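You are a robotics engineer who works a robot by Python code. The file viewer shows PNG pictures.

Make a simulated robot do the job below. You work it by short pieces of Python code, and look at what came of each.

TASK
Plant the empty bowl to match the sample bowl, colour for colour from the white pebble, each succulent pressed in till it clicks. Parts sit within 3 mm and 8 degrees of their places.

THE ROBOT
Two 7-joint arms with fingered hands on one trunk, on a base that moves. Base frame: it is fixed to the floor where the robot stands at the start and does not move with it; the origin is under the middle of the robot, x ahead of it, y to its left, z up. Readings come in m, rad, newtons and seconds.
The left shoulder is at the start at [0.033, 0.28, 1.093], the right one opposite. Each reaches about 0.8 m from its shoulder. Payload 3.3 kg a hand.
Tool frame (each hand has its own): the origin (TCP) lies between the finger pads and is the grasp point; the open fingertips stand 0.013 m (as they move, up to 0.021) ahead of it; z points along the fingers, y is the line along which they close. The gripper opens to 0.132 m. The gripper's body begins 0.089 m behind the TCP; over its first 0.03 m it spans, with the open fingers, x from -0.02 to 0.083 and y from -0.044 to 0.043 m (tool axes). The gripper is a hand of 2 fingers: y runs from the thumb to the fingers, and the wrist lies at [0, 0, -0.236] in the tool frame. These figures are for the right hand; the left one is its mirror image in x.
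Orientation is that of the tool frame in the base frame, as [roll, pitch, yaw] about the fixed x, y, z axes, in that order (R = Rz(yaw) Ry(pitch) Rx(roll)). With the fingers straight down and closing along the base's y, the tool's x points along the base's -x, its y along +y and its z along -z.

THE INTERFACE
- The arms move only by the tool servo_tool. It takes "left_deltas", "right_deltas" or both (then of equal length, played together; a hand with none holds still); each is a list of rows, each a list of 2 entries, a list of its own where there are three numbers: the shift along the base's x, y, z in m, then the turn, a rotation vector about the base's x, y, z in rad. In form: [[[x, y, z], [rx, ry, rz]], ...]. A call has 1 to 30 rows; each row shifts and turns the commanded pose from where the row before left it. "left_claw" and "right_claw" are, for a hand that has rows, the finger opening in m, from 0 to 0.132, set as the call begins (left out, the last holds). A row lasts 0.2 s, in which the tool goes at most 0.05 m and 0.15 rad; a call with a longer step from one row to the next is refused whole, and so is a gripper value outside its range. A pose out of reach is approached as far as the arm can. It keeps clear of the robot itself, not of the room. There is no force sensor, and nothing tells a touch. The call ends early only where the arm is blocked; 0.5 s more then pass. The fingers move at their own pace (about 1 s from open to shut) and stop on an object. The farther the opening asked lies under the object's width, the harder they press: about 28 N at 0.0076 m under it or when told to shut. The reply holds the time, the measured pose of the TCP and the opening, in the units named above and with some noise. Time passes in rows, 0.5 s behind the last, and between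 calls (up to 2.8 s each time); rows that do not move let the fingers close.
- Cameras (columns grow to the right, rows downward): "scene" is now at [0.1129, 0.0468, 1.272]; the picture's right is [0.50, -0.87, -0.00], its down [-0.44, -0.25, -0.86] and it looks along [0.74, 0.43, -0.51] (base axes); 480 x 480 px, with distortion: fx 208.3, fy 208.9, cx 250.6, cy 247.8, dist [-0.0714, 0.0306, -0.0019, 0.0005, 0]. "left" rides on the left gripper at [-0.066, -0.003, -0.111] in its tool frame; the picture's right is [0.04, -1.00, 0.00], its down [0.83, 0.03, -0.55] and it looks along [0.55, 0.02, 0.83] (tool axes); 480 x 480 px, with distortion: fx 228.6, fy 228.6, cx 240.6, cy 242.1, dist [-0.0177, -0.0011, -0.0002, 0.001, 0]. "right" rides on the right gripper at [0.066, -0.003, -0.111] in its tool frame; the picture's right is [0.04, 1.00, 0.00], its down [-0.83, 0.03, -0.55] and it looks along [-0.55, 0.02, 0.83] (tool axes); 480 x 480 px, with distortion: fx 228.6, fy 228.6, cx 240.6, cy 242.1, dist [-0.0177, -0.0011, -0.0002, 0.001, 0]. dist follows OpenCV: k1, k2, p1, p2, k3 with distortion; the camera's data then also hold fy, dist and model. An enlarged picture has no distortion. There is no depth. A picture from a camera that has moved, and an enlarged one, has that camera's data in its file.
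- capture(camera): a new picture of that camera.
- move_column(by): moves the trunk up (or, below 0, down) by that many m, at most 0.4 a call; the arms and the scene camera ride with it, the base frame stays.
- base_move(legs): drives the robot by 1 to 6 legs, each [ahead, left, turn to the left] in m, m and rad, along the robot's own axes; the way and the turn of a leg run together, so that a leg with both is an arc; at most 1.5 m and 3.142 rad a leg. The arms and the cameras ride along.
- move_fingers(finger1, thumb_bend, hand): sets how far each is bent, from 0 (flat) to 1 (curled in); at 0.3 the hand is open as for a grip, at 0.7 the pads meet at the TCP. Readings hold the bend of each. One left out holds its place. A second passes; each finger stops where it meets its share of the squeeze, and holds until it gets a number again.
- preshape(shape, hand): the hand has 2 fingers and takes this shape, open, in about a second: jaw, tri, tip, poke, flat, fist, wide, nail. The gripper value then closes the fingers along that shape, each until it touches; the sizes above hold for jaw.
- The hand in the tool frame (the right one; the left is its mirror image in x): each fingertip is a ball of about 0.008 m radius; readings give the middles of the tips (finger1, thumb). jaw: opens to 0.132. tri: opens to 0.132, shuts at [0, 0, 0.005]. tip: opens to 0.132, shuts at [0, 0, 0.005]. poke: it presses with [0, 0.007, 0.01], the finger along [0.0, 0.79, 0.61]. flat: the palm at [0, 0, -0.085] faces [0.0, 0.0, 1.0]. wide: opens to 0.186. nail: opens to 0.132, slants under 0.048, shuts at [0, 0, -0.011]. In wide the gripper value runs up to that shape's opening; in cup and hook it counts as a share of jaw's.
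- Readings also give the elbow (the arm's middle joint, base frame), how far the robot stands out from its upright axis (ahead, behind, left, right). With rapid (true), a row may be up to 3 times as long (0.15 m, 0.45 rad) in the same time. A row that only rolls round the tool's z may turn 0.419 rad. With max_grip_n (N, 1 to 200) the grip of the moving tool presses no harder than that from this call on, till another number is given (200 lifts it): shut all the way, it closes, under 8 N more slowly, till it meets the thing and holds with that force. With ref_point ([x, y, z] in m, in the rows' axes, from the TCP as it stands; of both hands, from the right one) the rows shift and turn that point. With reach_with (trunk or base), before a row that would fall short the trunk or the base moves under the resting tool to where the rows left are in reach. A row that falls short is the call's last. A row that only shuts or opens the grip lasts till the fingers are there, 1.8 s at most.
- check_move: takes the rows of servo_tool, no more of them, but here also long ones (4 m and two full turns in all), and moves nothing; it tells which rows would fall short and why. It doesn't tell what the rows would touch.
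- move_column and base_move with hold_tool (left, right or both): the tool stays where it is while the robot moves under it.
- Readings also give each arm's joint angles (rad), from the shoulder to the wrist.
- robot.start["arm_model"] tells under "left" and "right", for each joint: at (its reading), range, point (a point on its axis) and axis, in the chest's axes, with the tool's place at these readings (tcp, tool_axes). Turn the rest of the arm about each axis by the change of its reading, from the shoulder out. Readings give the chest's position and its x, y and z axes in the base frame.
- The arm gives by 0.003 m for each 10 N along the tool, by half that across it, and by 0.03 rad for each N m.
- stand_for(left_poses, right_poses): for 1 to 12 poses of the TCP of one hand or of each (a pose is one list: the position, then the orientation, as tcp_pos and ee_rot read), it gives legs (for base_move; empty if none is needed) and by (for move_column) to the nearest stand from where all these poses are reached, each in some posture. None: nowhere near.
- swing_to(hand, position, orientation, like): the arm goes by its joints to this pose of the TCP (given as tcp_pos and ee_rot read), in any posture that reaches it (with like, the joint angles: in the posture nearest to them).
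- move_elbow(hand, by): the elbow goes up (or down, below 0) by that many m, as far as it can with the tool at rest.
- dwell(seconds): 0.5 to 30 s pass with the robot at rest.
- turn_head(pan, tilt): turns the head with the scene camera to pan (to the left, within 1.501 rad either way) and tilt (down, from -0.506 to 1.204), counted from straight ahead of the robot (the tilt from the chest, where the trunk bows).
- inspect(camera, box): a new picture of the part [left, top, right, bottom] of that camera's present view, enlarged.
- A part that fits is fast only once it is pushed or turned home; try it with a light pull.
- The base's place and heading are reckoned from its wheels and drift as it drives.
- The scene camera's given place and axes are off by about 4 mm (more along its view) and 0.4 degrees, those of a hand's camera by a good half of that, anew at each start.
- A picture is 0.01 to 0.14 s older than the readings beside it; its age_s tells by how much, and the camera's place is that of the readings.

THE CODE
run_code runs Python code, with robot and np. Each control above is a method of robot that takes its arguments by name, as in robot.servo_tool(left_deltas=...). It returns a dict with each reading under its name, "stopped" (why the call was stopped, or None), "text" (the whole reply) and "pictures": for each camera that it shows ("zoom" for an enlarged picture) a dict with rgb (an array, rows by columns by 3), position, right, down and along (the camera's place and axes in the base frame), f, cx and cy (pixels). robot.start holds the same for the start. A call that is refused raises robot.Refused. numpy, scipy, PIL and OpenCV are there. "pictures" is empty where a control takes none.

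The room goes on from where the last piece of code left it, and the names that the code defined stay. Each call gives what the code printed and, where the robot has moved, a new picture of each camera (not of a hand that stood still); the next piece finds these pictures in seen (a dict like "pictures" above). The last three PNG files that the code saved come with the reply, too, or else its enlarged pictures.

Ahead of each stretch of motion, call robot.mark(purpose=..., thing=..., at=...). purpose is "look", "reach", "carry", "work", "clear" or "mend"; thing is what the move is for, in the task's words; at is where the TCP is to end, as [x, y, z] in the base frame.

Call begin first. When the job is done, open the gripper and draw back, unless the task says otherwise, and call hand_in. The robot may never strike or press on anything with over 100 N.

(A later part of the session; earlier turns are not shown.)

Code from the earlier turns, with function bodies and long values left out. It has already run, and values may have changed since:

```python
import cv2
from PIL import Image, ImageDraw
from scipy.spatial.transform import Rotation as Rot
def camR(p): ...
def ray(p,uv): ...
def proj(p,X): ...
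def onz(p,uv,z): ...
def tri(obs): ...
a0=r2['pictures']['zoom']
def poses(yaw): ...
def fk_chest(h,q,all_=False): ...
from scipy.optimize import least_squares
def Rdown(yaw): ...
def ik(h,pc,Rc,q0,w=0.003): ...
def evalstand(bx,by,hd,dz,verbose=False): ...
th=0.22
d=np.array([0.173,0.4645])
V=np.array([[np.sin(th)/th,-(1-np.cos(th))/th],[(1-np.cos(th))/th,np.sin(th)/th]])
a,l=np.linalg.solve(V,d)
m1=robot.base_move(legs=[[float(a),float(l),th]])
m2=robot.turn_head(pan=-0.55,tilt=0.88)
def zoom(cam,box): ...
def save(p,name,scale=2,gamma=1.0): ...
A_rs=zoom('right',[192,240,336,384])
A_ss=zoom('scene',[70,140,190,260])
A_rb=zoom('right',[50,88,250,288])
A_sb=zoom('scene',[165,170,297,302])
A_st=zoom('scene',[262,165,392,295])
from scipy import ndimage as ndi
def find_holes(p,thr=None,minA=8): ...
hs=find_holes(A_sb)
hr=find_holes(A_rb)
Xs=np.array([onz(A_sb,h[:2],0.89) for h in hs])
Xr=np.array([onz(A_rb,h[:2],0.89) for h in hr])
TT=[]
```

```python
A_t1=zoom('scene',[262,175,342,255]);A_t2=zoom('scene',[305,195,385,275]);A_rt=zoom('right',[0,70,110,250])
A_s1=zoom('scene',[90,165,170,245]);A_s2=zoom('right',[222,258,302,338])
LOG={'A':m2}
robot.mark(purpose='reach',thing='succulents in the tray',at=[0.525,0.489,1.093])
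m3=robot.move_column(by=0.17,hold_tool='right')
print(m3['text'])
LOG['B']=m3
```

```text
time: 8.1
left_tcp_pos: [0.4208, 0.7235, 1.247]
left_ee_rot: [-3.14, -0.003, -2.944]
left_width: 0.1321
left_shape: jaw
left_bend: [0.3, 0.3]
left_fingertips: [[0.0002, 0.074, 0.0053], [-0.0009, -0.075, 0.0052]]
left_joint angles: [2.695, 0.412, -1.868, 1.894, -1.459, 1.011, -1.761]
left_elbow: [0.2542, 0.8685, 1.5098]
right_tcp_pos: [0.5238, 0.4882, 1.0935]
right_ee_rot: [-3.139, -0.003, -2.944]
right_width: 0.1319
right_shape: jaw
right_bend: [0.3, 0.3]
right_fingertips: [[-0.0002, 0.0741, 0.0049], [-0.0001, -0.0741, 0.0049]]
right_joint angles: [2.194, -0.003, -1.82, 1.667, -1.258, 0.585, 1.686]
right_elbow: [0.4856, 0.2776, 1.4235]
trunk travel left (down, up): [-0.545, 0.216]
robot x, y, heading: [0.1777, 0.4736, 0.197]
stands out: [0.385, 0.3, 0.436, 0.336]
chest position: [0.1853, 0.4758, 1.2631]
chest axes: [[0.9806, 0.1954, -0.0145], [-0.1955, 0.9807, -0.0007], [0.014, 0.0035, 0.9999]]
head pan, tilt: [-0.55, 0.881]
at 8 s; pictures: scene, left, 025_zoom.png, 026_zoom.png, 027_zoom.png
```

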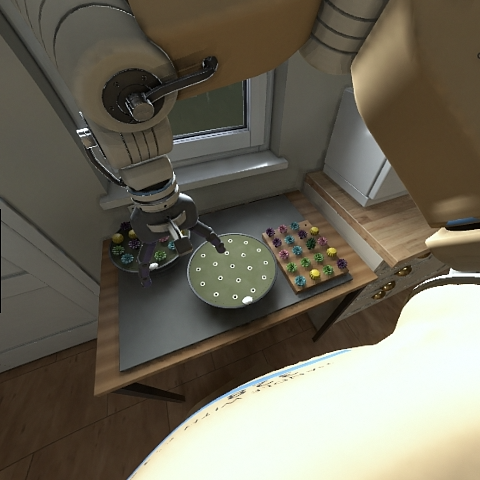

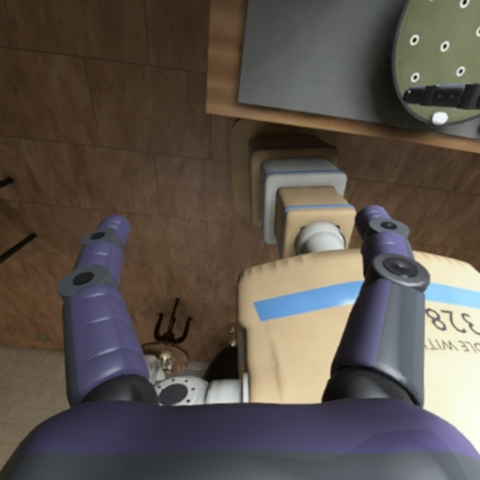

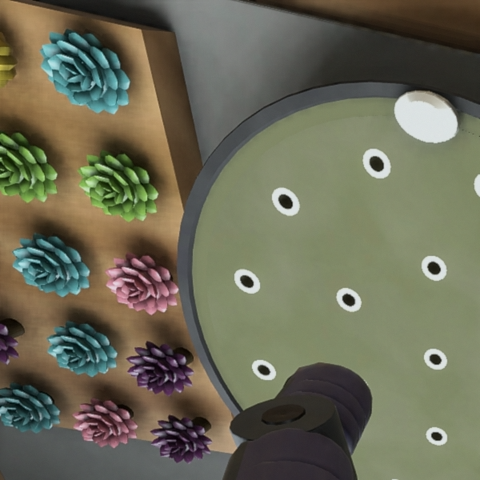

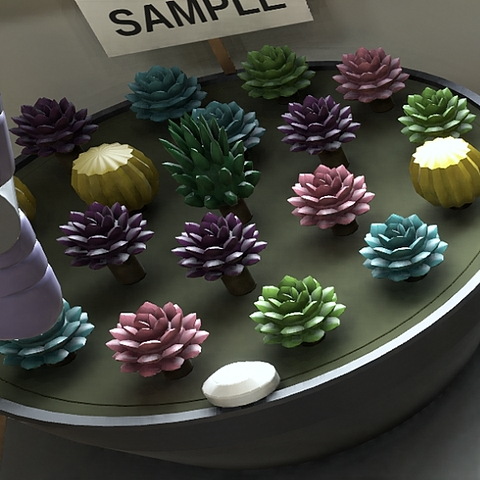

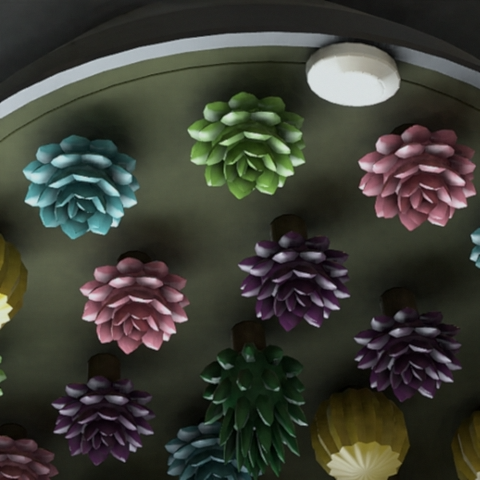

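```python
B_sb=zoom('scene',[182,220,282,320]);B_st=zoom('scene',[258,208,354,304]);B_rb=zoom('right',[50,88,250,288]);B_lb=zoom('left',[350,0,480,130])
save(B_st,'a.png',2.5);save(A_t1,'b.png',2.5);save(A_t2,'c.png',2.5)
```

```text
at 8 s; pictures: a.png, b.png, c.png
```

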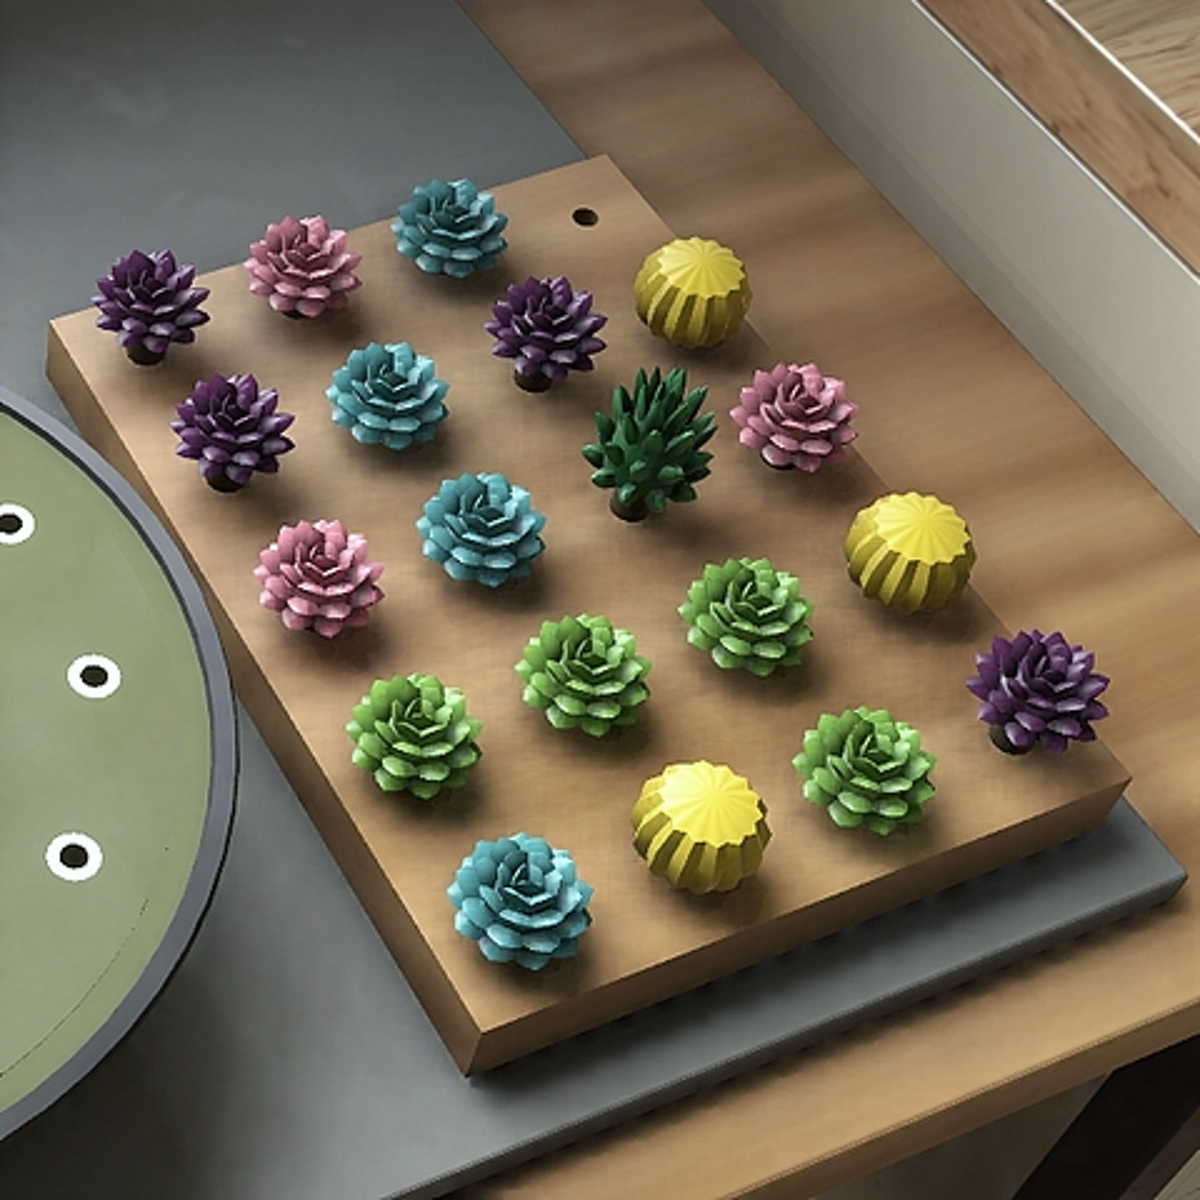

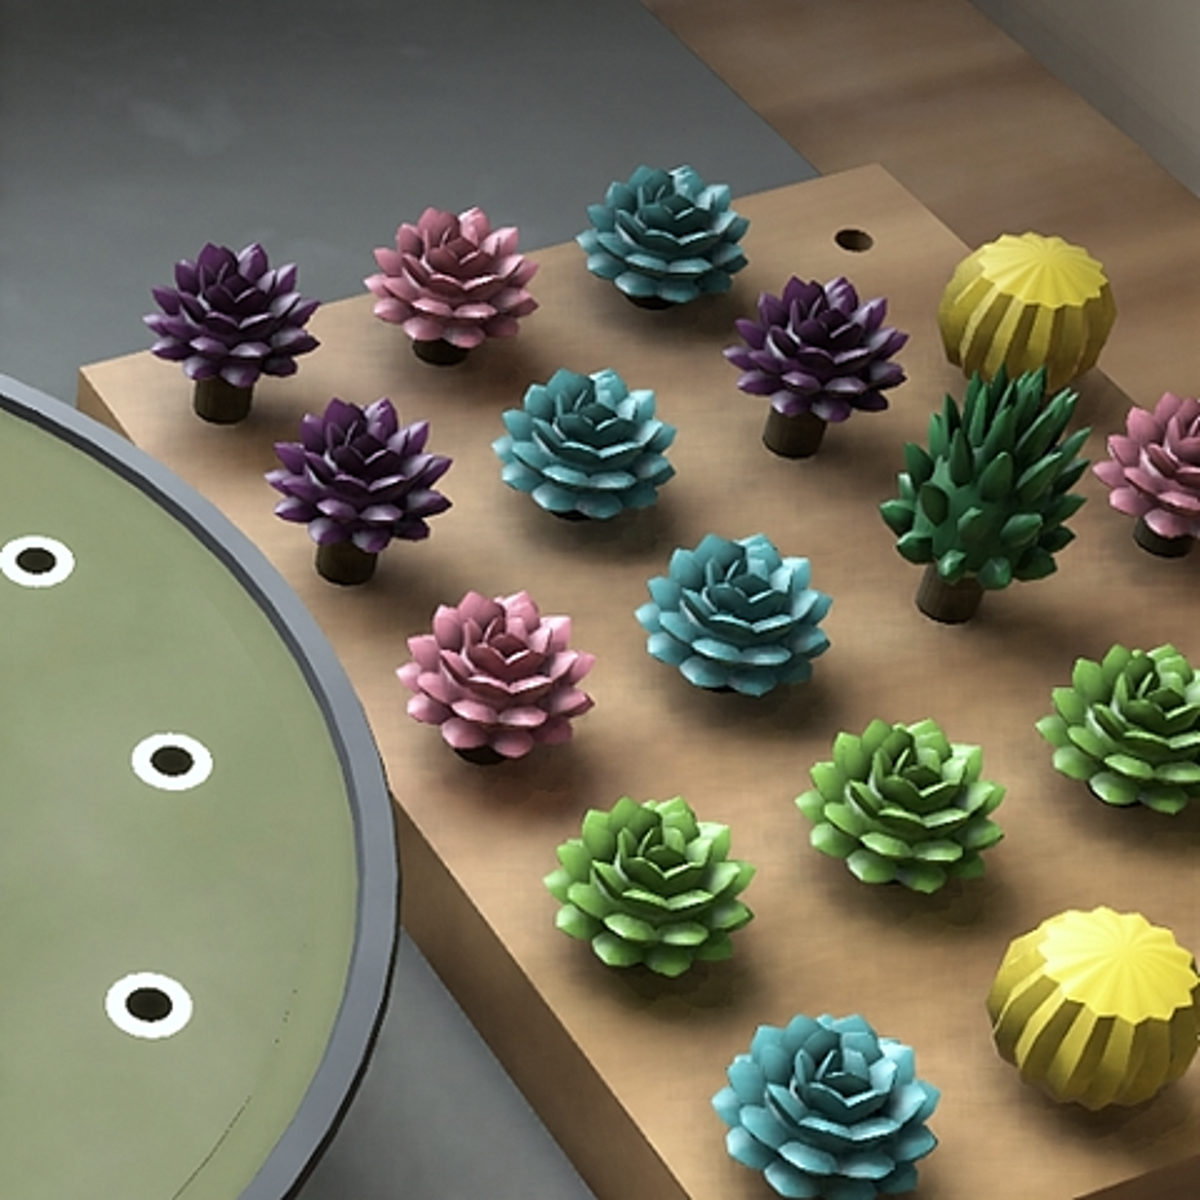

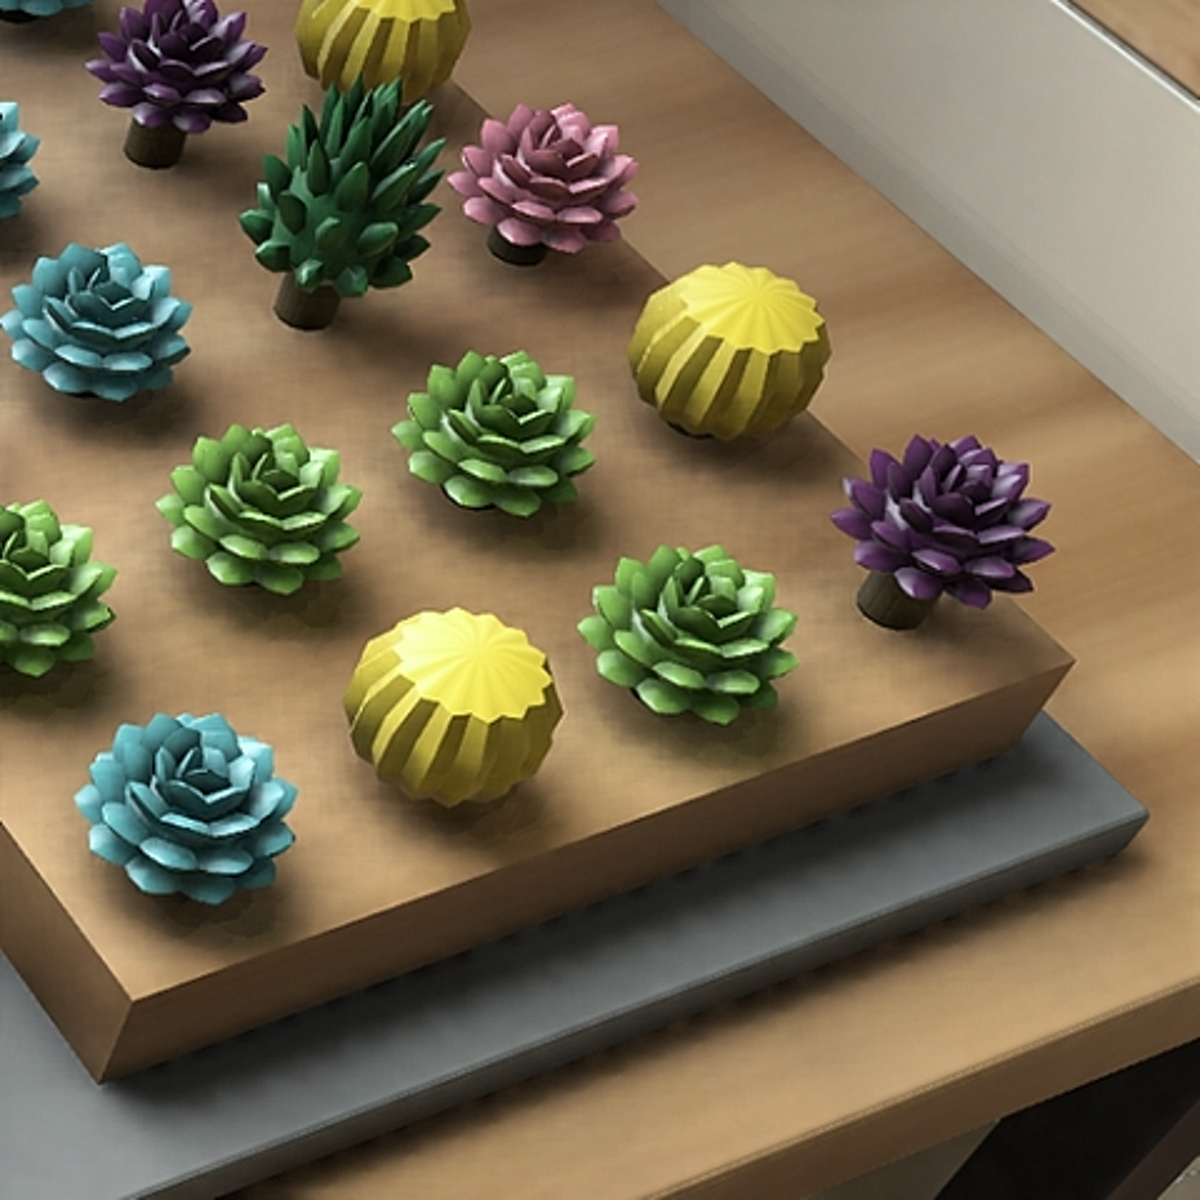

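```python
# ---- bundle adjustment framework
HN=['C']+['I%d'%i for i in range(6)]+['O%d'%i for i in range(12)]
COL=dict(C='spiky',I0='purple',I1='pink',I2='purple',I3='teal',I4='yellow',I5='purple',
 O0='green',O1='teal',O2='yellow',O3='green',O4='pink',O5='green',O6='teal',O7='purple',O8='yellow',O9='green',O10='teal',O11='pink')
# tray: row r (0 near .. 4 far), column c (0 = left/+y .. 3 right)
TRAY={(0,0):'teal',(0,1):'yellow',(0,2):'green',(0,3):'purple',
      (1,0):'green',(1,1):'green',(1,2):'green',(1,3):'yellow',
      (2,0):'pink',(2,1):'teal',(2,2):'spiky',(2,3):'pink',
      (3,0):'purple',(3,1):'teal',(3,2):'purple',(3,3):'yellow',
      (4,0):'purple',(4,1):'pink',(4,2):'teal'}
from collections import Counter
print(Counter(COL.values()),Counter(TRAY.values()))
G=dict(bx=0.6286,by=0.3771,bz=0.886,bphi=np.pi+0.04,r1=0.054,r2=0.1043,tx=0.645,ty=0.115,tz=0.835,tpsi=0.03,px=0.052,py=0.052,hx=0.125,hy=0.1)
def point(name,G):
    if name=='C': return np.array([G['bx'],G['by'],G['bz']])
    if isinstance(name,str) and name[0] in 'IO':
        k=int(name[1:]);a=G['bphi']+(k*np.pi/3 if name[0]=='I' else np.pi/12+k*np.pi/6);r=G['r1'] if name[0]=='I' else G['r2']
        return np.array([G['bx']+r*np.cos(a),G['by']+r*np.sin(a),G['bz']])
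    c,s=np.cos(G['tpsi']),np.sin(G['tpsi'])
    if name[0]=='K': u,v=name[1]*G['hx'],name[2]*G['hy']
    else: u,v=(name[0]-2)*G['px'],(1.5-name[1])*G['py']
    return np.array([G['tx']+c*u-s*v,G['ty']+s*u+c*v,G['tz']])
CE={'scene':np.zeros(6),'right':np.zeros(6),'left':np.zeros(6)}
def corr(p,e,e2=None):
    Rm=camR(p);U,_,Vt=np.linalg.svd(Rm);Rm=U@Vt
    e=e if e2 is None else e+e2
    q={k:v for k,v in p.items()};q['position']=np.array(p['position'])+Rm@e[:3]
    R2=Rm@Rot.from_rotvec(e[3:]).as_matrix();q['right'],q['down'],q['along']=R2.T
    return q
def pproj(p,X):
    c=(np.atleast_2d(X)-p['position'])@camR(p)
    return np.c_[p['cx']+p['f']*c[:,0]/c[:,2],p['cy']+p['f']*c[:,1]/c[:,2]]
VIEWS=[]  # dict(p,cam,pose,obs=[(name,uv,sig)])
def add_holes(p,cam,pose,names=None,tol=25,sig=0.4):
    h=find_holes(p);obs=[]
    if len(h):
        q=corr(p,CE[cam])
        for n in (names or HN):
            uv=pproj(q,point(n,G))[0];d=np.linalg.norm(h[:,:2]-uv,axis=1)
            if d.min()<tol: obs.append((n,h[d.argmin(),:2],sig))
    v=dict(p=p,cam=cam,pose=pose,obs=obs);VIEWS.append(v);return v
def up(U,V,s): return np.array([(U+.5)/s-.5,(V+.5)/s-.5])
PE={}
def BA(verbose=True):
    gk=list(G);poses=sorted({(v['cam'],v['pose']) for v in VIEWS if v['obs']});cams=list(CE)
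    x0=np.r_[[G[k] for k in gk],np.concatenate([CE[c] for c in cams]),np.concatenate([PE.get(k,np.zeros(6)) for k in poses])]
    n=len(gk)
    def un(x): return dict(zip(gk,x[:n])),{c:x[n+6*i:n+6*i+6] for i,c in enumerate(cams)},{k:x[n+18+6*i:n+24+6*i] for i,k in enumerate(poses)}
    sc={'scene':np.r_[.003,.003,.005,[.005]*3],'right':np.r_[.0018,.0018,.003,[.003]*3],'left':np.r_[.0018,.0018,.003,[.003]*3]}
    sp=np.r_[[.0004]*3,[.001]*3]
    def f(x,det=False):
        g,ce,pe=un(x);r=[];dd=[]
        for v in VIEWS:
            if not v['obs']: continue
            q=corr(v['p'],ce[v['cam']],pe[(v['cam'],v['pose'])])
            uv=pproj(q,np.array([point(o[0],g) for o in v['obs']]))
            e=uv-np.array([o[1] for o in v['obs']]);dd.append((v['cam'],v['pose'],len(e),np.sqrt((e**2).mean()),np.abs(e).max()))
            r.append((e/np.array([o[2] for o in v['obs']])[:,None]).ravel())
        if det: return dd
        r+=[ce[c]/sc[c] for c in cams]+[pe[k]/sp for k in poses]
        return np.concatenate(r)
    s=least_squares(f,x0,x_scale=0.001,loss='soft_l1',f_scale=2.5)
    g,ce,pe=un(s.x);G.update(g);CE.update(ce);PE.update(pe)
    if verbose:
        sd=np.sqrt(np.diag(np.linalg.pinv(s.jac.T@s.jac)))
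        print({k:(round(float(G[k]),4),round(float(sd[i]),4)) for i,k in enumerate(gk)})
        for c in cams: print(c,CE[c])
        if verbose>1:
            for d in f(s.x,True): print(d[:3],np.round(d[3:],2),PE[d[:2]])
add_holes(A_sb,'scene','A');add_holes(B_sb,'scene','B');add_holes(A_rb,'right','A');add_holes(B_rb,'right','B');add_holes(B_lb,'left','B',tol=15)
v=add_holes(B_st,'scene','B');v['obs']+=[(('K',1,1),up(50,321,2.5),1),(('K',1,-1),up(605,154,2.5),1),(('K',-1,-1),up(1131,779,2.5),1),(('K',-1,1),up(482,1033,2.5),1),((4,3),up(585,216,2.5),.5)]
v=add_holes(A_t1,'scene','A');v['obs']+=[(('K',1,1),up(80,368,2.5),1),(('K',1,-1),up(878,164,2.5),1),((4,3),up(854,240,2.5),.5),((4,0),up(222,405,2.5),1.5),((3,0),up(346,565,2.5),1.5),((3,2),up(792,440,2.5),1.5),((2,2),up(947,602,2.5),1.5)]
v=add_holes(A_t2,'scene','A');v['obs']+=[(('K',-1,-1),up(1075,660,2.5),1),(('K',-1,1),up(133,1001,2.5),1),((0,3),up(890,606,2.5),1.5)]
v=add_holes(A_rt,'right','A');v['obs']+=[(('K',-1,1),np.array([143,38.]),3)]
BA(2)
print('pebble',tri([(corr(A_sb,CE['scene']),up(627,713,2)),(corr(A_rb,CE['right']),up(487,118,2))]))
```

```text
Counter({'purple': 4, 'teal': 4, 'green': 4, 'pink': 3, 'yellow': 3, 'spiky': 1}) Counter({'teal': 4, 'green': 4, 'purple': 4, 'yellow': 3, 'pink': 3, 'spiky': 1})
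{'bx': (0.6263, 0.0018), 'by': (0.3779, 0.0015), 'bz': (0.8896, 0.0024), 'bphi': (3.1798, 0.0023), 'r1': (0.0529, 0.0002), 'r2': (0.1018, 0.0004), 'tx': (0.6402, 0.0023), 'ty': (0.1166, 0.0025), 'tz': (0.8353, 0.0029), 'tpsi': (0.0375, 0.0027), 'px': (0.0541, 0.0003), 'py': (0.0521, 0.0003), 'hx': (0.1309, 0.0007), 'hy': (0.0999, 0.0006)}
scene [-0.0005 -0.0008  0.0069  0.0008 -0.001  -0.0031]
right [-0.0003  0.0007  0.0008  0.002  -0.0009  0.004 ]
left [-0.0004  0.0015  0.0016 -0.002   0.0009 -0.001 ]
('scene', 'A', 19) [0.11 0.3 ] [ 0.0001 -0.      0.0001  0.0001 -0.0001 -0.    ]
('scene', 'B', 18) [0.07 0.12] [-0.0001  0.     -0.0001 -0.      0.0001 -0.0001]
('right', 'A', 17) [0.09 0.2 ] [-0.      0.      0.0002  0.0003 -0.      0.0005]
('right', 'B', 17) [0.07 0.16] [ 0.      0.     -0.0002 -0.0001 -0.0001 -0.0001]
('left', 'B', 4) [0.1  0.22] [-0.      0.0001  0.     -0.0002  0.0001 -0.0001]
('scene', 'B', 7) [0.42 0.98] [-0.0001  0.     -0.0001 -0.      0.0001 -0.0001]
('scene', 'A', 10) [0.35 0.78] [ 0.0001 -0.      0.0001  0.0001 -0.0001 -0.    ]
('scene', 'A', 3) [0.44 0.9 ] [ 0.0001 -0.      0.0001  0.0001 -0.0001 -0.    ]
('right', 'A', 9) [1.79 7.33] [-0.      0.      0.0002  0.0003 -0.      0.0005]
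pebble (array([0.5029, 0.373 , 0.8965]), [np.float64(0.2), np.float64(0.3)])
at 8 s; pictures: none, as the robot has not moved
```

```python
VIEWS[-1]['obs']=VIEWS[-1]['obs'][:-1];BA(0)
def cp(p,cam,pose=None): return corr(p,CE[cam],PE.get((cam,pose)))
def upright(p,X,half=0.035,zc=0.025,n=420):
    # re-render a view about the vertical axis through X: plane through the axis facing the camera horizontally
    X=np.array(X);d=X-p['position'];d[2]=0;d/=np.linalg.norm(d);rt=np.array([d[1],-d[0],0])
    v=X+[0,0,zc]-p['position'];v/=np.linalg.norm(v);upv=np.cross(rt,v)
    ce=upv[2]
    a=np.linspace(-half,half,n);A,B=np.meshgrid(a,-a)
    Pts=X+[0,0,zc]+A.reshape(-1,1)*rt+B.reshape(-1,1)*upv
    uv=pproj(p,Pts).astype(np.float32)
    im=cv2.remap(p['rgb'],uv[:,0].reshape(n,n),uv[:,1].reshape(n,n),cv2.INTER_CUBIC)
    im=(255*(im/255.)**0.75).astype(np.uint8).copy()
    k=(n-1)/(2*half)
    for z in np.arange(-0.03,0.065,0.01):
        y=int(round(n/2-(z-zc)*ce*k));cv2.line(im,(n//2-5,y),(n//2+5,y),(255,0,0),1);cv2.putText(im,str(int(round(z*1000))),(2,y+4),0,0.4,(255,255,255),1)
        cv2.line(im,(25,y),(60,y),(255,255,255),1)
    for r in (-.02,-.015,-.005,0,.005,.015,.02):
        x=int(round(n/2+r*k))
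        for y in range(0,n,8): im[y:y+2,x]=(255,255,0) if r else (255,0,0)
    cv2.putText(im,'el %.0f'%np.degrees(np.arccos(ce)),(n-60,15),0,0.45,(255,255,255),1)
    return im
q1=cp(A_t1,'scene','A');q2=cp(A_t2,'scene','A')
ims=[upright(q,point(k,G)) for q,k in [(q1,(3,0)),(q1,(2,0)),(q1,(2,1)),(q1,(1,1)),(q2,(0,1)),(q1,(2,2))]]
Image.fromarray(np.vstack([np.hstack(ims[:3]),np.hstack(ims[3:])])).save('a.png')
qb=cp(B_st,'scene','B')
ims=[upright(qb,point(k,G)) for k in [(3,0),(2,0),(2,1),(1,1),(0,1),(2,2)]]
Image.fromarray(np.vstack([np.hstack(ims[:3]),np.hstack(ims[3:])])).save('b.png')
print(G)
```

```text
{'bx': np.float64(0.6263747634741538), 'by': np.float64(0.377888682531342), 'bz': np.float64(0.8894835390660899), 'bphi': np.float64(3.179704680668779), 'r1': np.float64(0.05294745740088132), 'r2': np.float64(0.10184853546991872), 'tx': np.float64(0.63897888145765), 'ty': np.float64(0.11762169685278148), 'tz': np.float64(0.8368053756604865), 'tpsi': np.float64(0.03772677624998821), 'px': np.float64(0.053924261829140896), 'py': np.float64(0.05191128063192642), 'hx': np.float64(0.13057680254677578), 'hy': np.float64(0.09962467061645577)}
at 8 s; pictures: a.png, b.png
```

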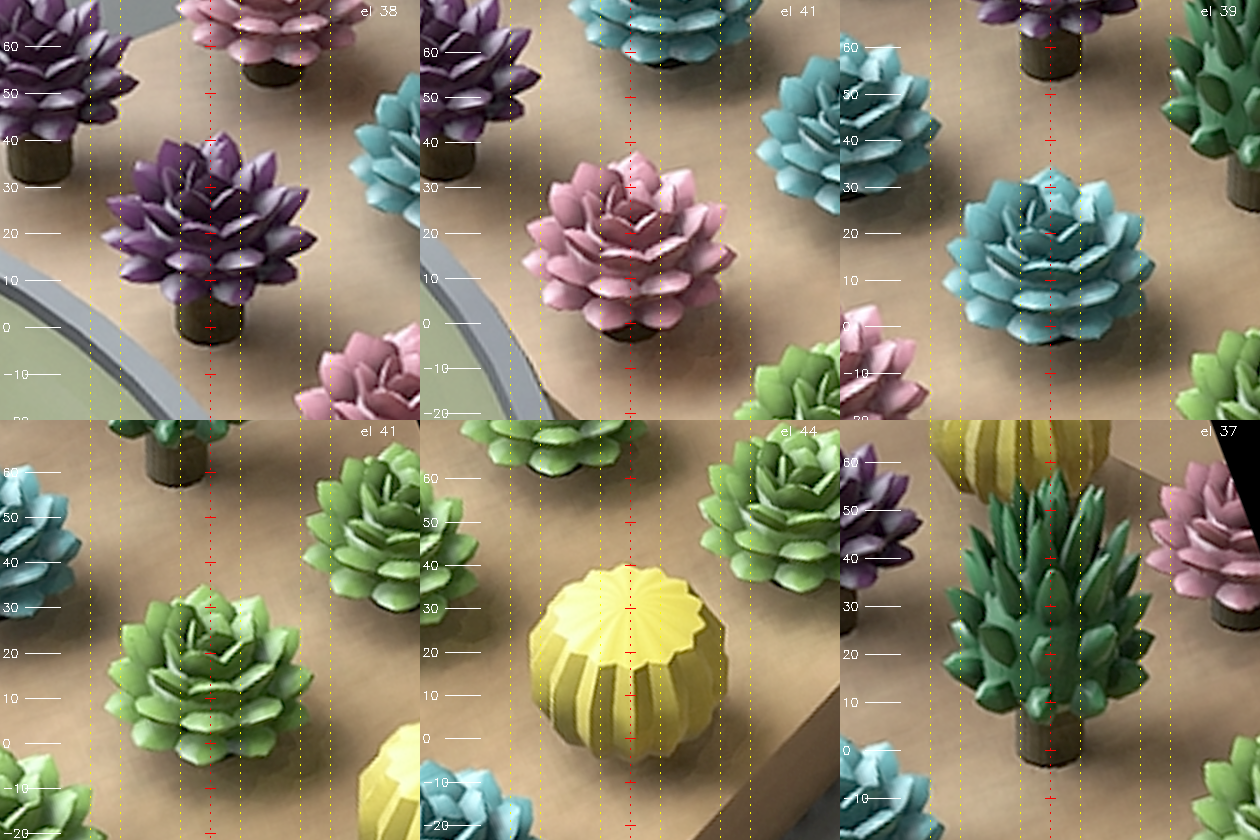

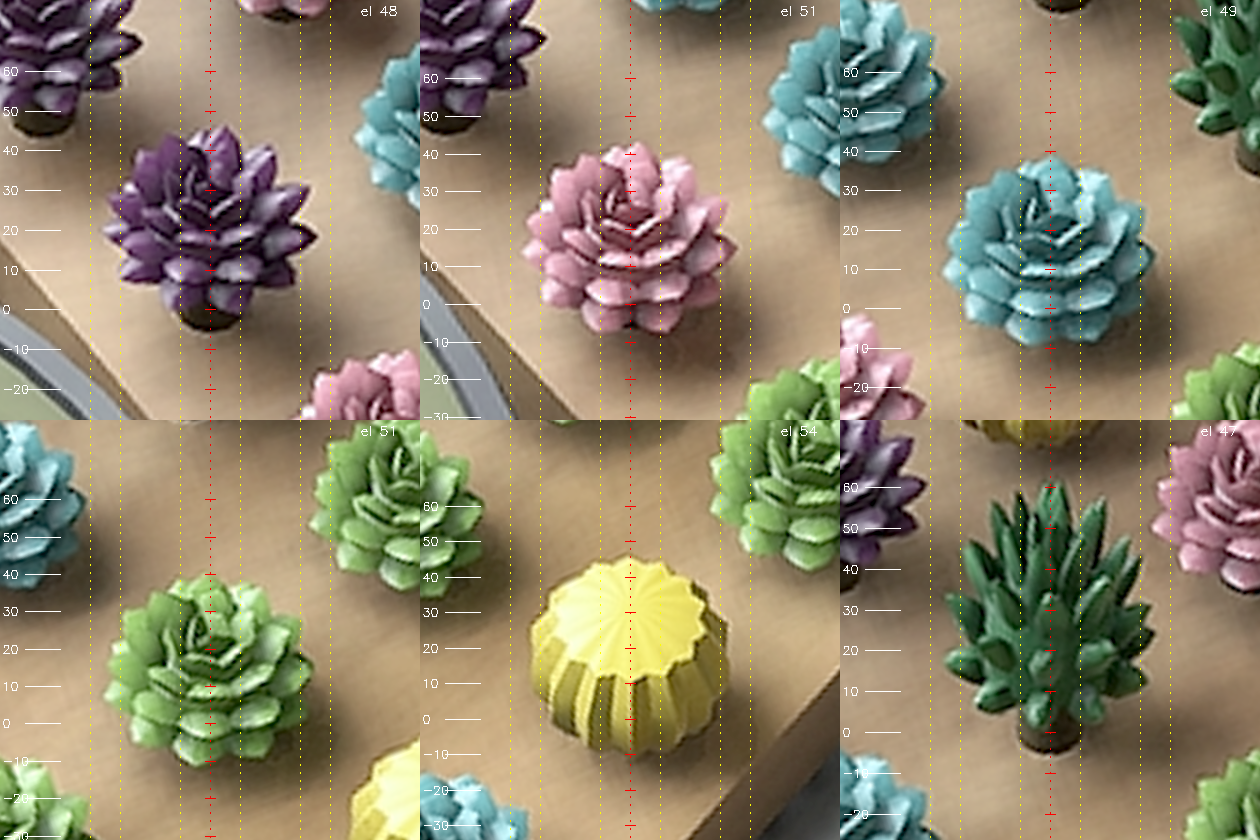

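```python
HZ=dict(purple=0.023,pink=0.019,teal=0.015,green=0.015,yellow=0.017,spiky=0.032)
sm={'C':(478,395),'I0':(435,530),'I1':(610,503),'I2':(645,376),'I3':(525,328),'I4':(360,357),'I5':(308,449),'O0':(487,680),'O1':(670,634),'O2':(788,528),'O3':(810,421),'O4':(750,314),'O5':(628,259),'O6':(478,242),'O7':(325,249),'O8':(203,338),'O9':(147,448),'O10':(175,562),'O11':(297,644)}
sm2={'I0':(457,527),'I1':(605,461),'I2':(589,366),'I5':(304,514),'O0':(562,615),'O1':(703,530),'O2':(763,430),'O4':(658,298),'O5':(531,295),'O6':(385,323),'O11':(373,652)}
qa=cp(A_rs,'right','A');qs=cp(A_ss,'scene','A')
def fs(x):
    g=dict(G);g.update(bx=x[0],by=x[1],bz=x[2],bphi=x[3]);r=[]
    for n,(U,V) in sm.items(): r+=list(pproj(qa,point(n,g)+[0,0,HZ[COL[n]]])[0]-(479-up(U,V,2)))
    for n,(U,V) in sm2.items(): r+=list(pproj(qs,point(n,g)+[0,0,HZ[COL[n]]])[0]-up(U,V,2))
    return np.array(r)
s=least_squares(fs,[0.8,0.6,0.89,np.pi]);print(s.x,np.abs(s.fun).max(),s.fun.std())
GS=dict(G);GS.update(bx=s.x[0],by=s.x[1],bz=s.x[2],bphi=s.x[3])
pb=tri([(qa,479-up(369,756,2)),(qs,up(485,710,2))])[0];print('sample pebble',pb,'angle',np.arctan2(pb[1]-s.x[1],pb[0]-s.x[0])%(2*np.pi))
print('empty pebble angle',np.arctan2(0.373-G['by'],0.5029-G['bx'])%(2*np.pi),G['bphi'])
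qz=cp(A_s1,'scene','A')
ims=[upright(qz,point(k,GS)) for k in ['I0','O11','O1','O0','I4','C']]
Image.fromarray(np.vstack([np.hstack(ims[:3]),np.hstack(ims[3:])])).save('a.png')
# top-down rectified heads, sample vs tray
def topdown(p,X,phi,half=0.024,n=300):
    a=np.linspace(-half,half,n);A,B=np.meshgrid(a,-a);ex=np.array([np.cos(phi),np.sin(phi),0]);ey=np.array([-np.sin(phi),np.cos(phi),0])
    uv=pproj(p,X+B.reshape(-1,1)*ex-A.reshape(-1,1)*ey).astype(np.float32)
    return (255*(cv2.remap(p['rgb'],uv[:,0].reshape(n,n),uv[:,1].reshape(n,n),cv2.INTER_CUBIC)/255.)**0.75).astype(np.uint8)
qh=cp(A_s2,'right','A')
top=[topdown(qh,point(k,GS)+[0,0,HZ[COL[k]]],GS['bphi']-np.pi) for k in ['I0','O11','O1','O0']]
bot=[topdown(a0,point(k,G)+[0,0,HZ[TRAY[k]]],G['tpsi']) for k in [(3,0),(2,0),(2,1),(1,1)]]
Image.fromarray(np.vstack([np.hstack(top),np.hstack(bot)])).save('b.png')
for i in range(4):
    c=robot.capture(camera='right');print(list(c.keys()),c['pictures']['right']['position'],c['pictures']['right']['along'])
```

```text
[0.8255 0.608  0.8893 3.1807] 3.532089981631202 0.8514957580110827
sample pebble [0.702  0.6034 0.8958] angle 3.17876952023333
empty pebble angle 3.1811645494263647 3.179704680668779
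['stopped', 'text', 'taken', 'pictures'] [0.4607 0.4729 1.2038] [ 0.5358  0.1295 -0.8344]
['stopped', 'text', 'taken', 'pictures'] [0.4607 0.4729 1.2038] [ 0.5358  0.1295 -0.8344]
['stopped', 'text', 'taken', 'pictures'] [0.4607 0.4729 1.2038] [ 0.5358  0.1295 -0.8344]
['stopped', 'text', 'taken', 'pictures'] [0.4607 0.4729 1.2038] [ 0.5358  0.1295 -0.8344]
at 8 s; pictures: a.png, b.png
```

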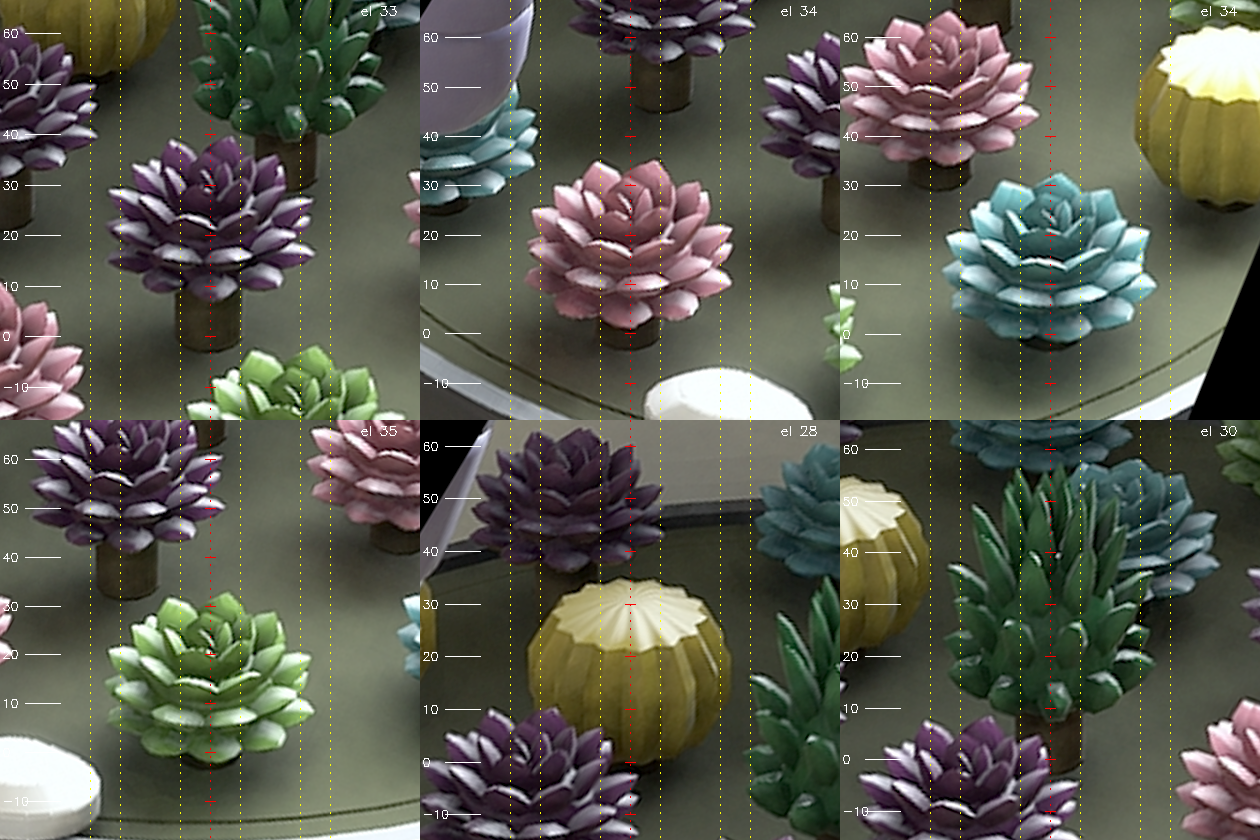

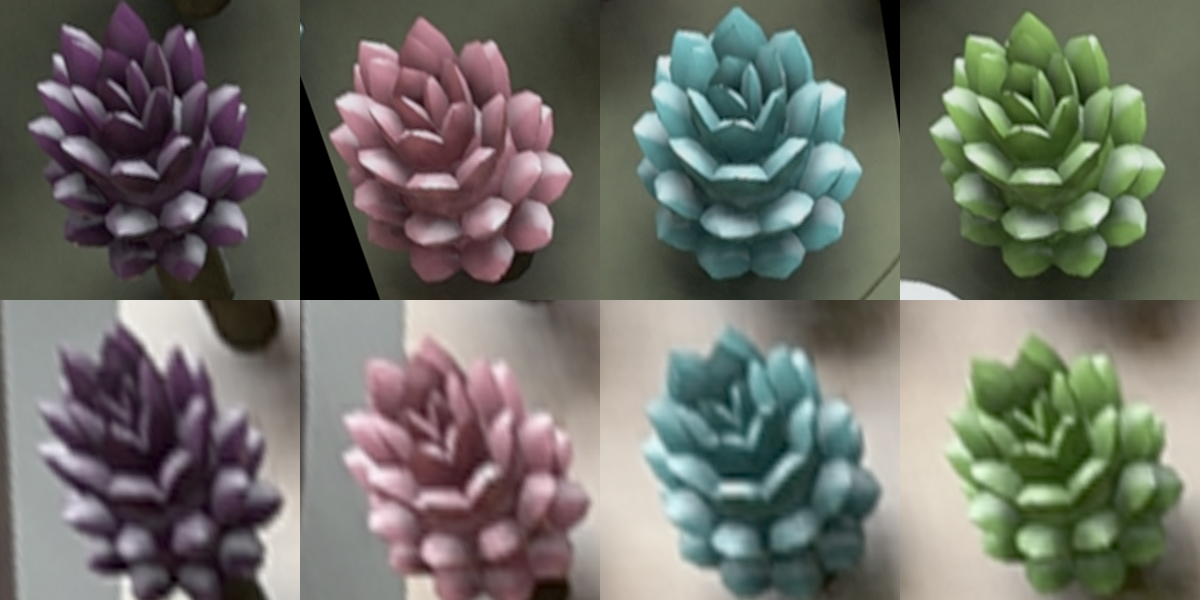

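```python
f1=zoom('scene',[125,190,245,310]);save(f1,'a.png',2,0.7)
TOP=dict(purple=0.033,pink=0.029,teal=0.026,green=0.026,yellow=0.031,spiky=0.055)
# finger envelope: (height over the tip centre, distance from the axis, radius)
ENV=[(0,0.026,0.009),(0,0.031,0.009),(0.010,0.037,0.011),(0.020,0.043,0.012),(0.035,0.050,0.014),(0.055,0.052,0.016)]
DEL=np.radians(np.arange(-30,136,5))
def clear_vec(X,col,obst):
    # obst: list of (xy, radius, top z); clearance for each delta
    out=np.full(len(DEL),0.03)
    u=np.c_[np.cos(DEL+np.pi/2),np.sin(DEL+np.pi/2)]
    for h,d,r in ENV:
        z=X[2]+HZ[col]+h
        for sg in (1,-1):
            F=X[:2]+sg*d*u
            for xy,R,top in obst:
                dh=np.linalg.norm(F-xy,axis=1)-R;dz=max(z-top,0)
                out=np.minimum(out,np.where(dh>0,np.hypot(dh,dz),dz if dz>0 else dh)-r)
    return out
TK=list(TRAY)
def tables():
    global CT,CB,CT0,CB0
    CT={(a,b):clear_vec(point(a,G),TRAY[a],[(point(b,G)[:2],0.0175,G['tz']+TOP[TRAY[b]])]) for a in TK for b in TK if a!=b}
    CB={(a,b):clear_vec(point(a,G),COL[a],[(point(b,G)[:2],0.0175,G['bz']+TOP[COL[b]])]) for a in HN for b in HN if a!=b}
    CT0={a:clear_vec(point(a,G),TRAY[a],[(point('C',G)[:2],0.129,G['bz']+0.004)]) for a in TK}
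    CB0={a:clear_vec(point(a,G),COL[a],[(np.array([0.503,0.373]),0.014,G['bz']+0.013)]) for a in HN}
tables()
def evalplan(seq,left,placed,d0):
    left=set(left);placed=list(placed);C=[];M=[]
    for t,h in seq:
        left.discard(t)
        c=np.min([CT0[t],CB0[h]]+[CT[t,b] for b in left]+[CB[h,b] for b in placed],axis=0)
        placed.append(h);M.append(c);C.append(np.exp(-c/0.003)*30)
    # viterbi over the hand angle
    T=np.abs(DEL[:,None]-DEL[None,:])*0.35
    pref=0.3*np.clip(DEL-np.radians(100),0,9)+0.6*np.clip(-DEL-np.radians(10),0,9)
    V=C[0]+pref+0.35*np.abs(DEL-d0);bp=[]
    for c in C[1:]:
        W=V[:,None]+T;bp.append(W.argmin(0));V=W.min(0)+c+pref
    k=V.argmin();tot=V[k];ks=[k]
    for b in bp[::-1]: k=b[k];ks.append(k)
    ks=ks[::-1]
    return tot,ks,[M[i][k] for i,k in enumerate(ks)]
def anneal(left,placed,d0,n=6000,seed=0,init=None):
    rng=np.random.default_rng(seed);holes=[h for h in HN if h not in placed]
    if init is None:
        pool={c:[t for t in left if TRAY[t]==c] for c in HZ};seq=[(pool[COL[h]].pop(),h) for h in holes]
    else: seq=list(init)
    cur=evalplan(seq,left,placed,d0)[0];best=(cur,list(seq))
    for it in range(n):
        Tm=2.0*(0.01)**(it/n);s=list(seq);i,j=rng.integers(len(s),size=2)
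        if rng.random()<0.6: s.insert(j,s.pop(i))
        else:
            js=[k for k in range(len(s)) if COL[s[k][1]]==COL[s[i][1]]];j=js[rng.integers(len(js))]
            if rng.random()<0.5: s[i],s[j]=(s[j][0],s[i][1]),(s[i][0],s[j][1])
            else: s[i],s[j]=(s[i][0],s[j][1]),(s[j][0],s[i][1])
        e=evalplan(s,left,placed,d0)[0]
        if e<cur or rng.random()<np.exp((cur-e)/Tm):
            seq,cur=s,e
            if e<best[0]: best=(e,list(s))
    return best
import time
t0=time.time()
outs=[anneal(TK,[],0.2,n=6000,seed=s) for s in range(3)]
print(time.time()-t0,[o[0] for o in outs])
def showplan(seq,left,placed,d0):
    tot,ks,m=evalplan(seq,left,placed,d0)
    for (t,h),k,c in zip(seq,ks,m): print(t,h,COL[h],round(np.degrees(DEL[k])),round(c*1000,1))
    return [(t,h,float(DEL[k])) for (t,h),k in zip(seq,ks)]
PLAN=showplan(min(outs,key=lambda o:o[0])[1],TK,[],0.2)
```

```text
6.4888293743133545 [np.float64(56.9891313193076), np.float64(62.65692326873068), np.float64(78.69537221030903)]
(1, 3) O8 yellow 45 6.2
(2, 0) O4 pink 50 7.4
(1, 1) O9 green 135 5.0
(0, 1) I4 yellow 90 23.7
(1, 2) O3 green 10 20.0
(3, 0) I2 purple 135 8.3
(0, 2) O0 green 125 16.0
(3, 2) I5 purple 45 6.9
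(1, 0) O5 green 25 10.8
(3, 3) O2 yellow 5 20.0
(3, 1) O10 teal 5 16.5
(4, 1) O11 pink 60 16.4
(4, 0) I0 purple 15 7.5
(2, 3) I1 pink 135 7.5
(2, 1) I3 teal 105 7.3
(4, 2) O6 teal 50 10.6
(2, 2) C spiky 0 2.9
(0, 0) O1 teal -5 3.0
(0, 3) O7 purple -10 8.3
at 8 s; pictures: a.png
```

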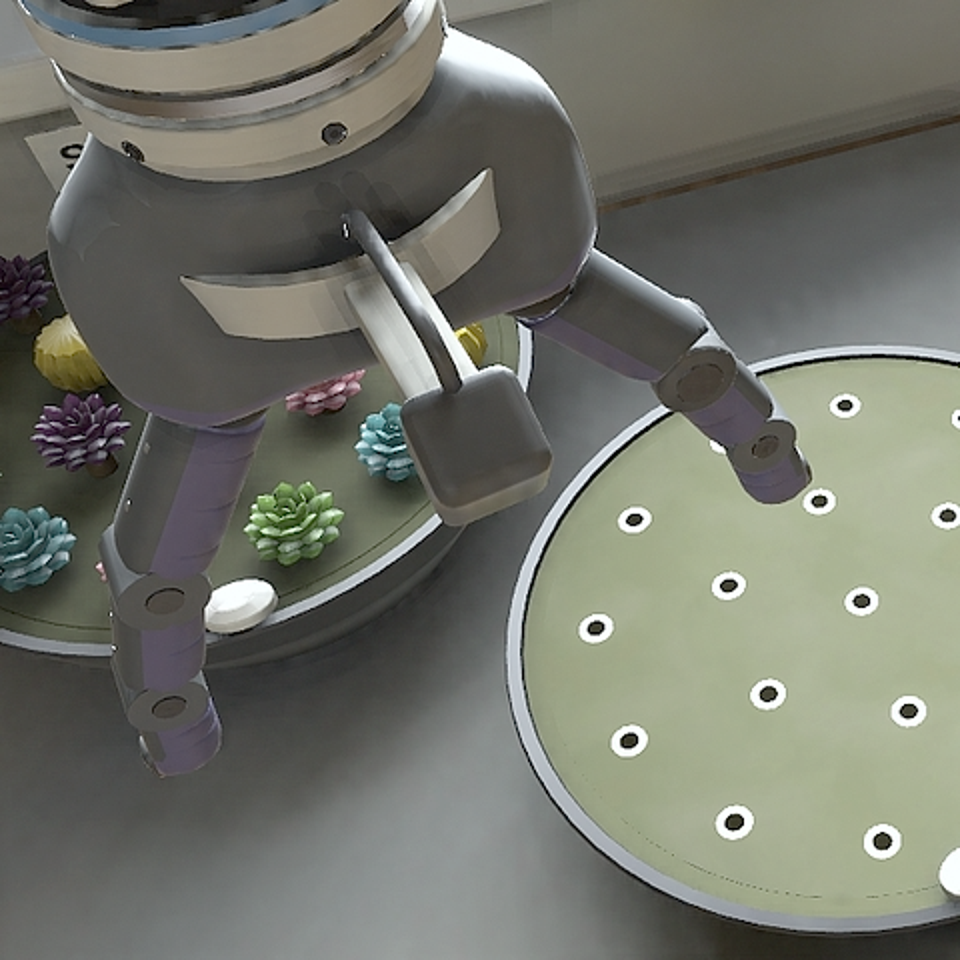

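```python
def anneal(left,placed,d0,n=6000,seed=0,init=None,T0=6.0,T1=0.03):
    rng=np.random.default_rng(seed);holes=[h for h in HN if h not in placed]
    if init is None:
        pool={c:[t for t in left if TRAY[t]==c] for c in HZ};seq=[(pool[COL[h]].pop(),h) for h in holes]
    else: seq=list(init)
    cur=evalplan(seq,left,placed,d0)[0];best=(cur,list(seq))
    for it in range(n):
        Tm=T0*(T1/T0)**(it/n);s=list(seq);i,j=rng.integers(len(s),size=2)
        if rng.random()<0.6: s.insert(j,s.pop(i))
        else:
            js=[k for k in range(len(s)) if COL[s[k][1]]==COL[s[i][1]] and k!=i]
            if not js: continue
            j=js[rng.integers(len(js))]
            if rng.random()<0.5: s[i],s[j]=(s[j][0],s[i][1]),(s[i][0],s[j][1])
            else: s[i],s[j]=(s[i][0],s[j][1]),(s[j][0],s[i][1])
        e=evalplan(s,left,placed,d0)[0]
        if e<cur or rng.random()<np.exp((cur-e)/Tm):
            seq,cur=s,e
            if e<best[0]: best=(e,list(s))
    return best
t0=time.time()
outs=[anneal(TK,[],0.2,n=25000,seed=s) for s in range(5)]
print(time.time()-t0,[round(o[0],1) for o in outs])
for o in sorted(outs,key=lambda o:-o[0])[-2:]:
    PLAN=showplan(o[1],TK,[],0.2);print()
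```

```text
67.61980247497559 [np.float64(49.6), np.float64(45.3), np.float64(58.6), np.float64(50.1), np.float64(57.0)]
(1, 3) O8 yellow 45 6.2
(2, 3) I1 pink 50 7.4
(0, 2) O5 green 50 7.8
(2, 0) O11 pink 50 7.4
(3, 1) O1 teal 45 5.1
(1, 1) O0 green 135 7.7
(3, 3) O2 yellow 115 11.3
(2, 1) I3 teal 110 10.5
(1, 0) O9 green 35 16.6
(1, 2) O3 green 0 23.6
(3, 0) I0 purple -15 8.5
(3, 2) I2 purple 45 8.6
(0, 0) O6 teal 65 16.5
(4, 2) O10 teal 65 16.6
(4, 0) I5 purple 105 7.9
(0, 1) I4 yellow 135 7.1
(4, 1) O4 pink 15 7.2
(2, 2) C spiky 0 2.9
(0, 3) O7 purple -10 8.3

(2, 3) O11 pink 50 7.4
(3, 2) I2 purple 45 6.9
(0, 1) O2 yellow 45 6.2
(1, 2) O3 green 45 6.6
(0, 0) O1 teal 0 19.7
(2, 0) I1 pink 50 7.1
(4, 2) I3 teal 90 19.9
(0, 2) O9 green 95 22.7
(1, 0) O0 green 120 15.4
(3, 1) O10 teal 50 7.8
(1, 3) O8 yellow 10 29.0
(3, 0) I0 purple -15 8.5
(1, 1) O5 green -10 24.4
(2, 1) O6 teal 65 16.5
(4, 0) I5 purple 105 7.9
(3, 3) I4 yellow 135 7.1
(4, 1) O4 pink 15 7.2
(2, 2) C spiky 0 2.9
(0, 3) O7 purple -10 8.3
at 8 s; pictures: none, as the robot has not moved
```

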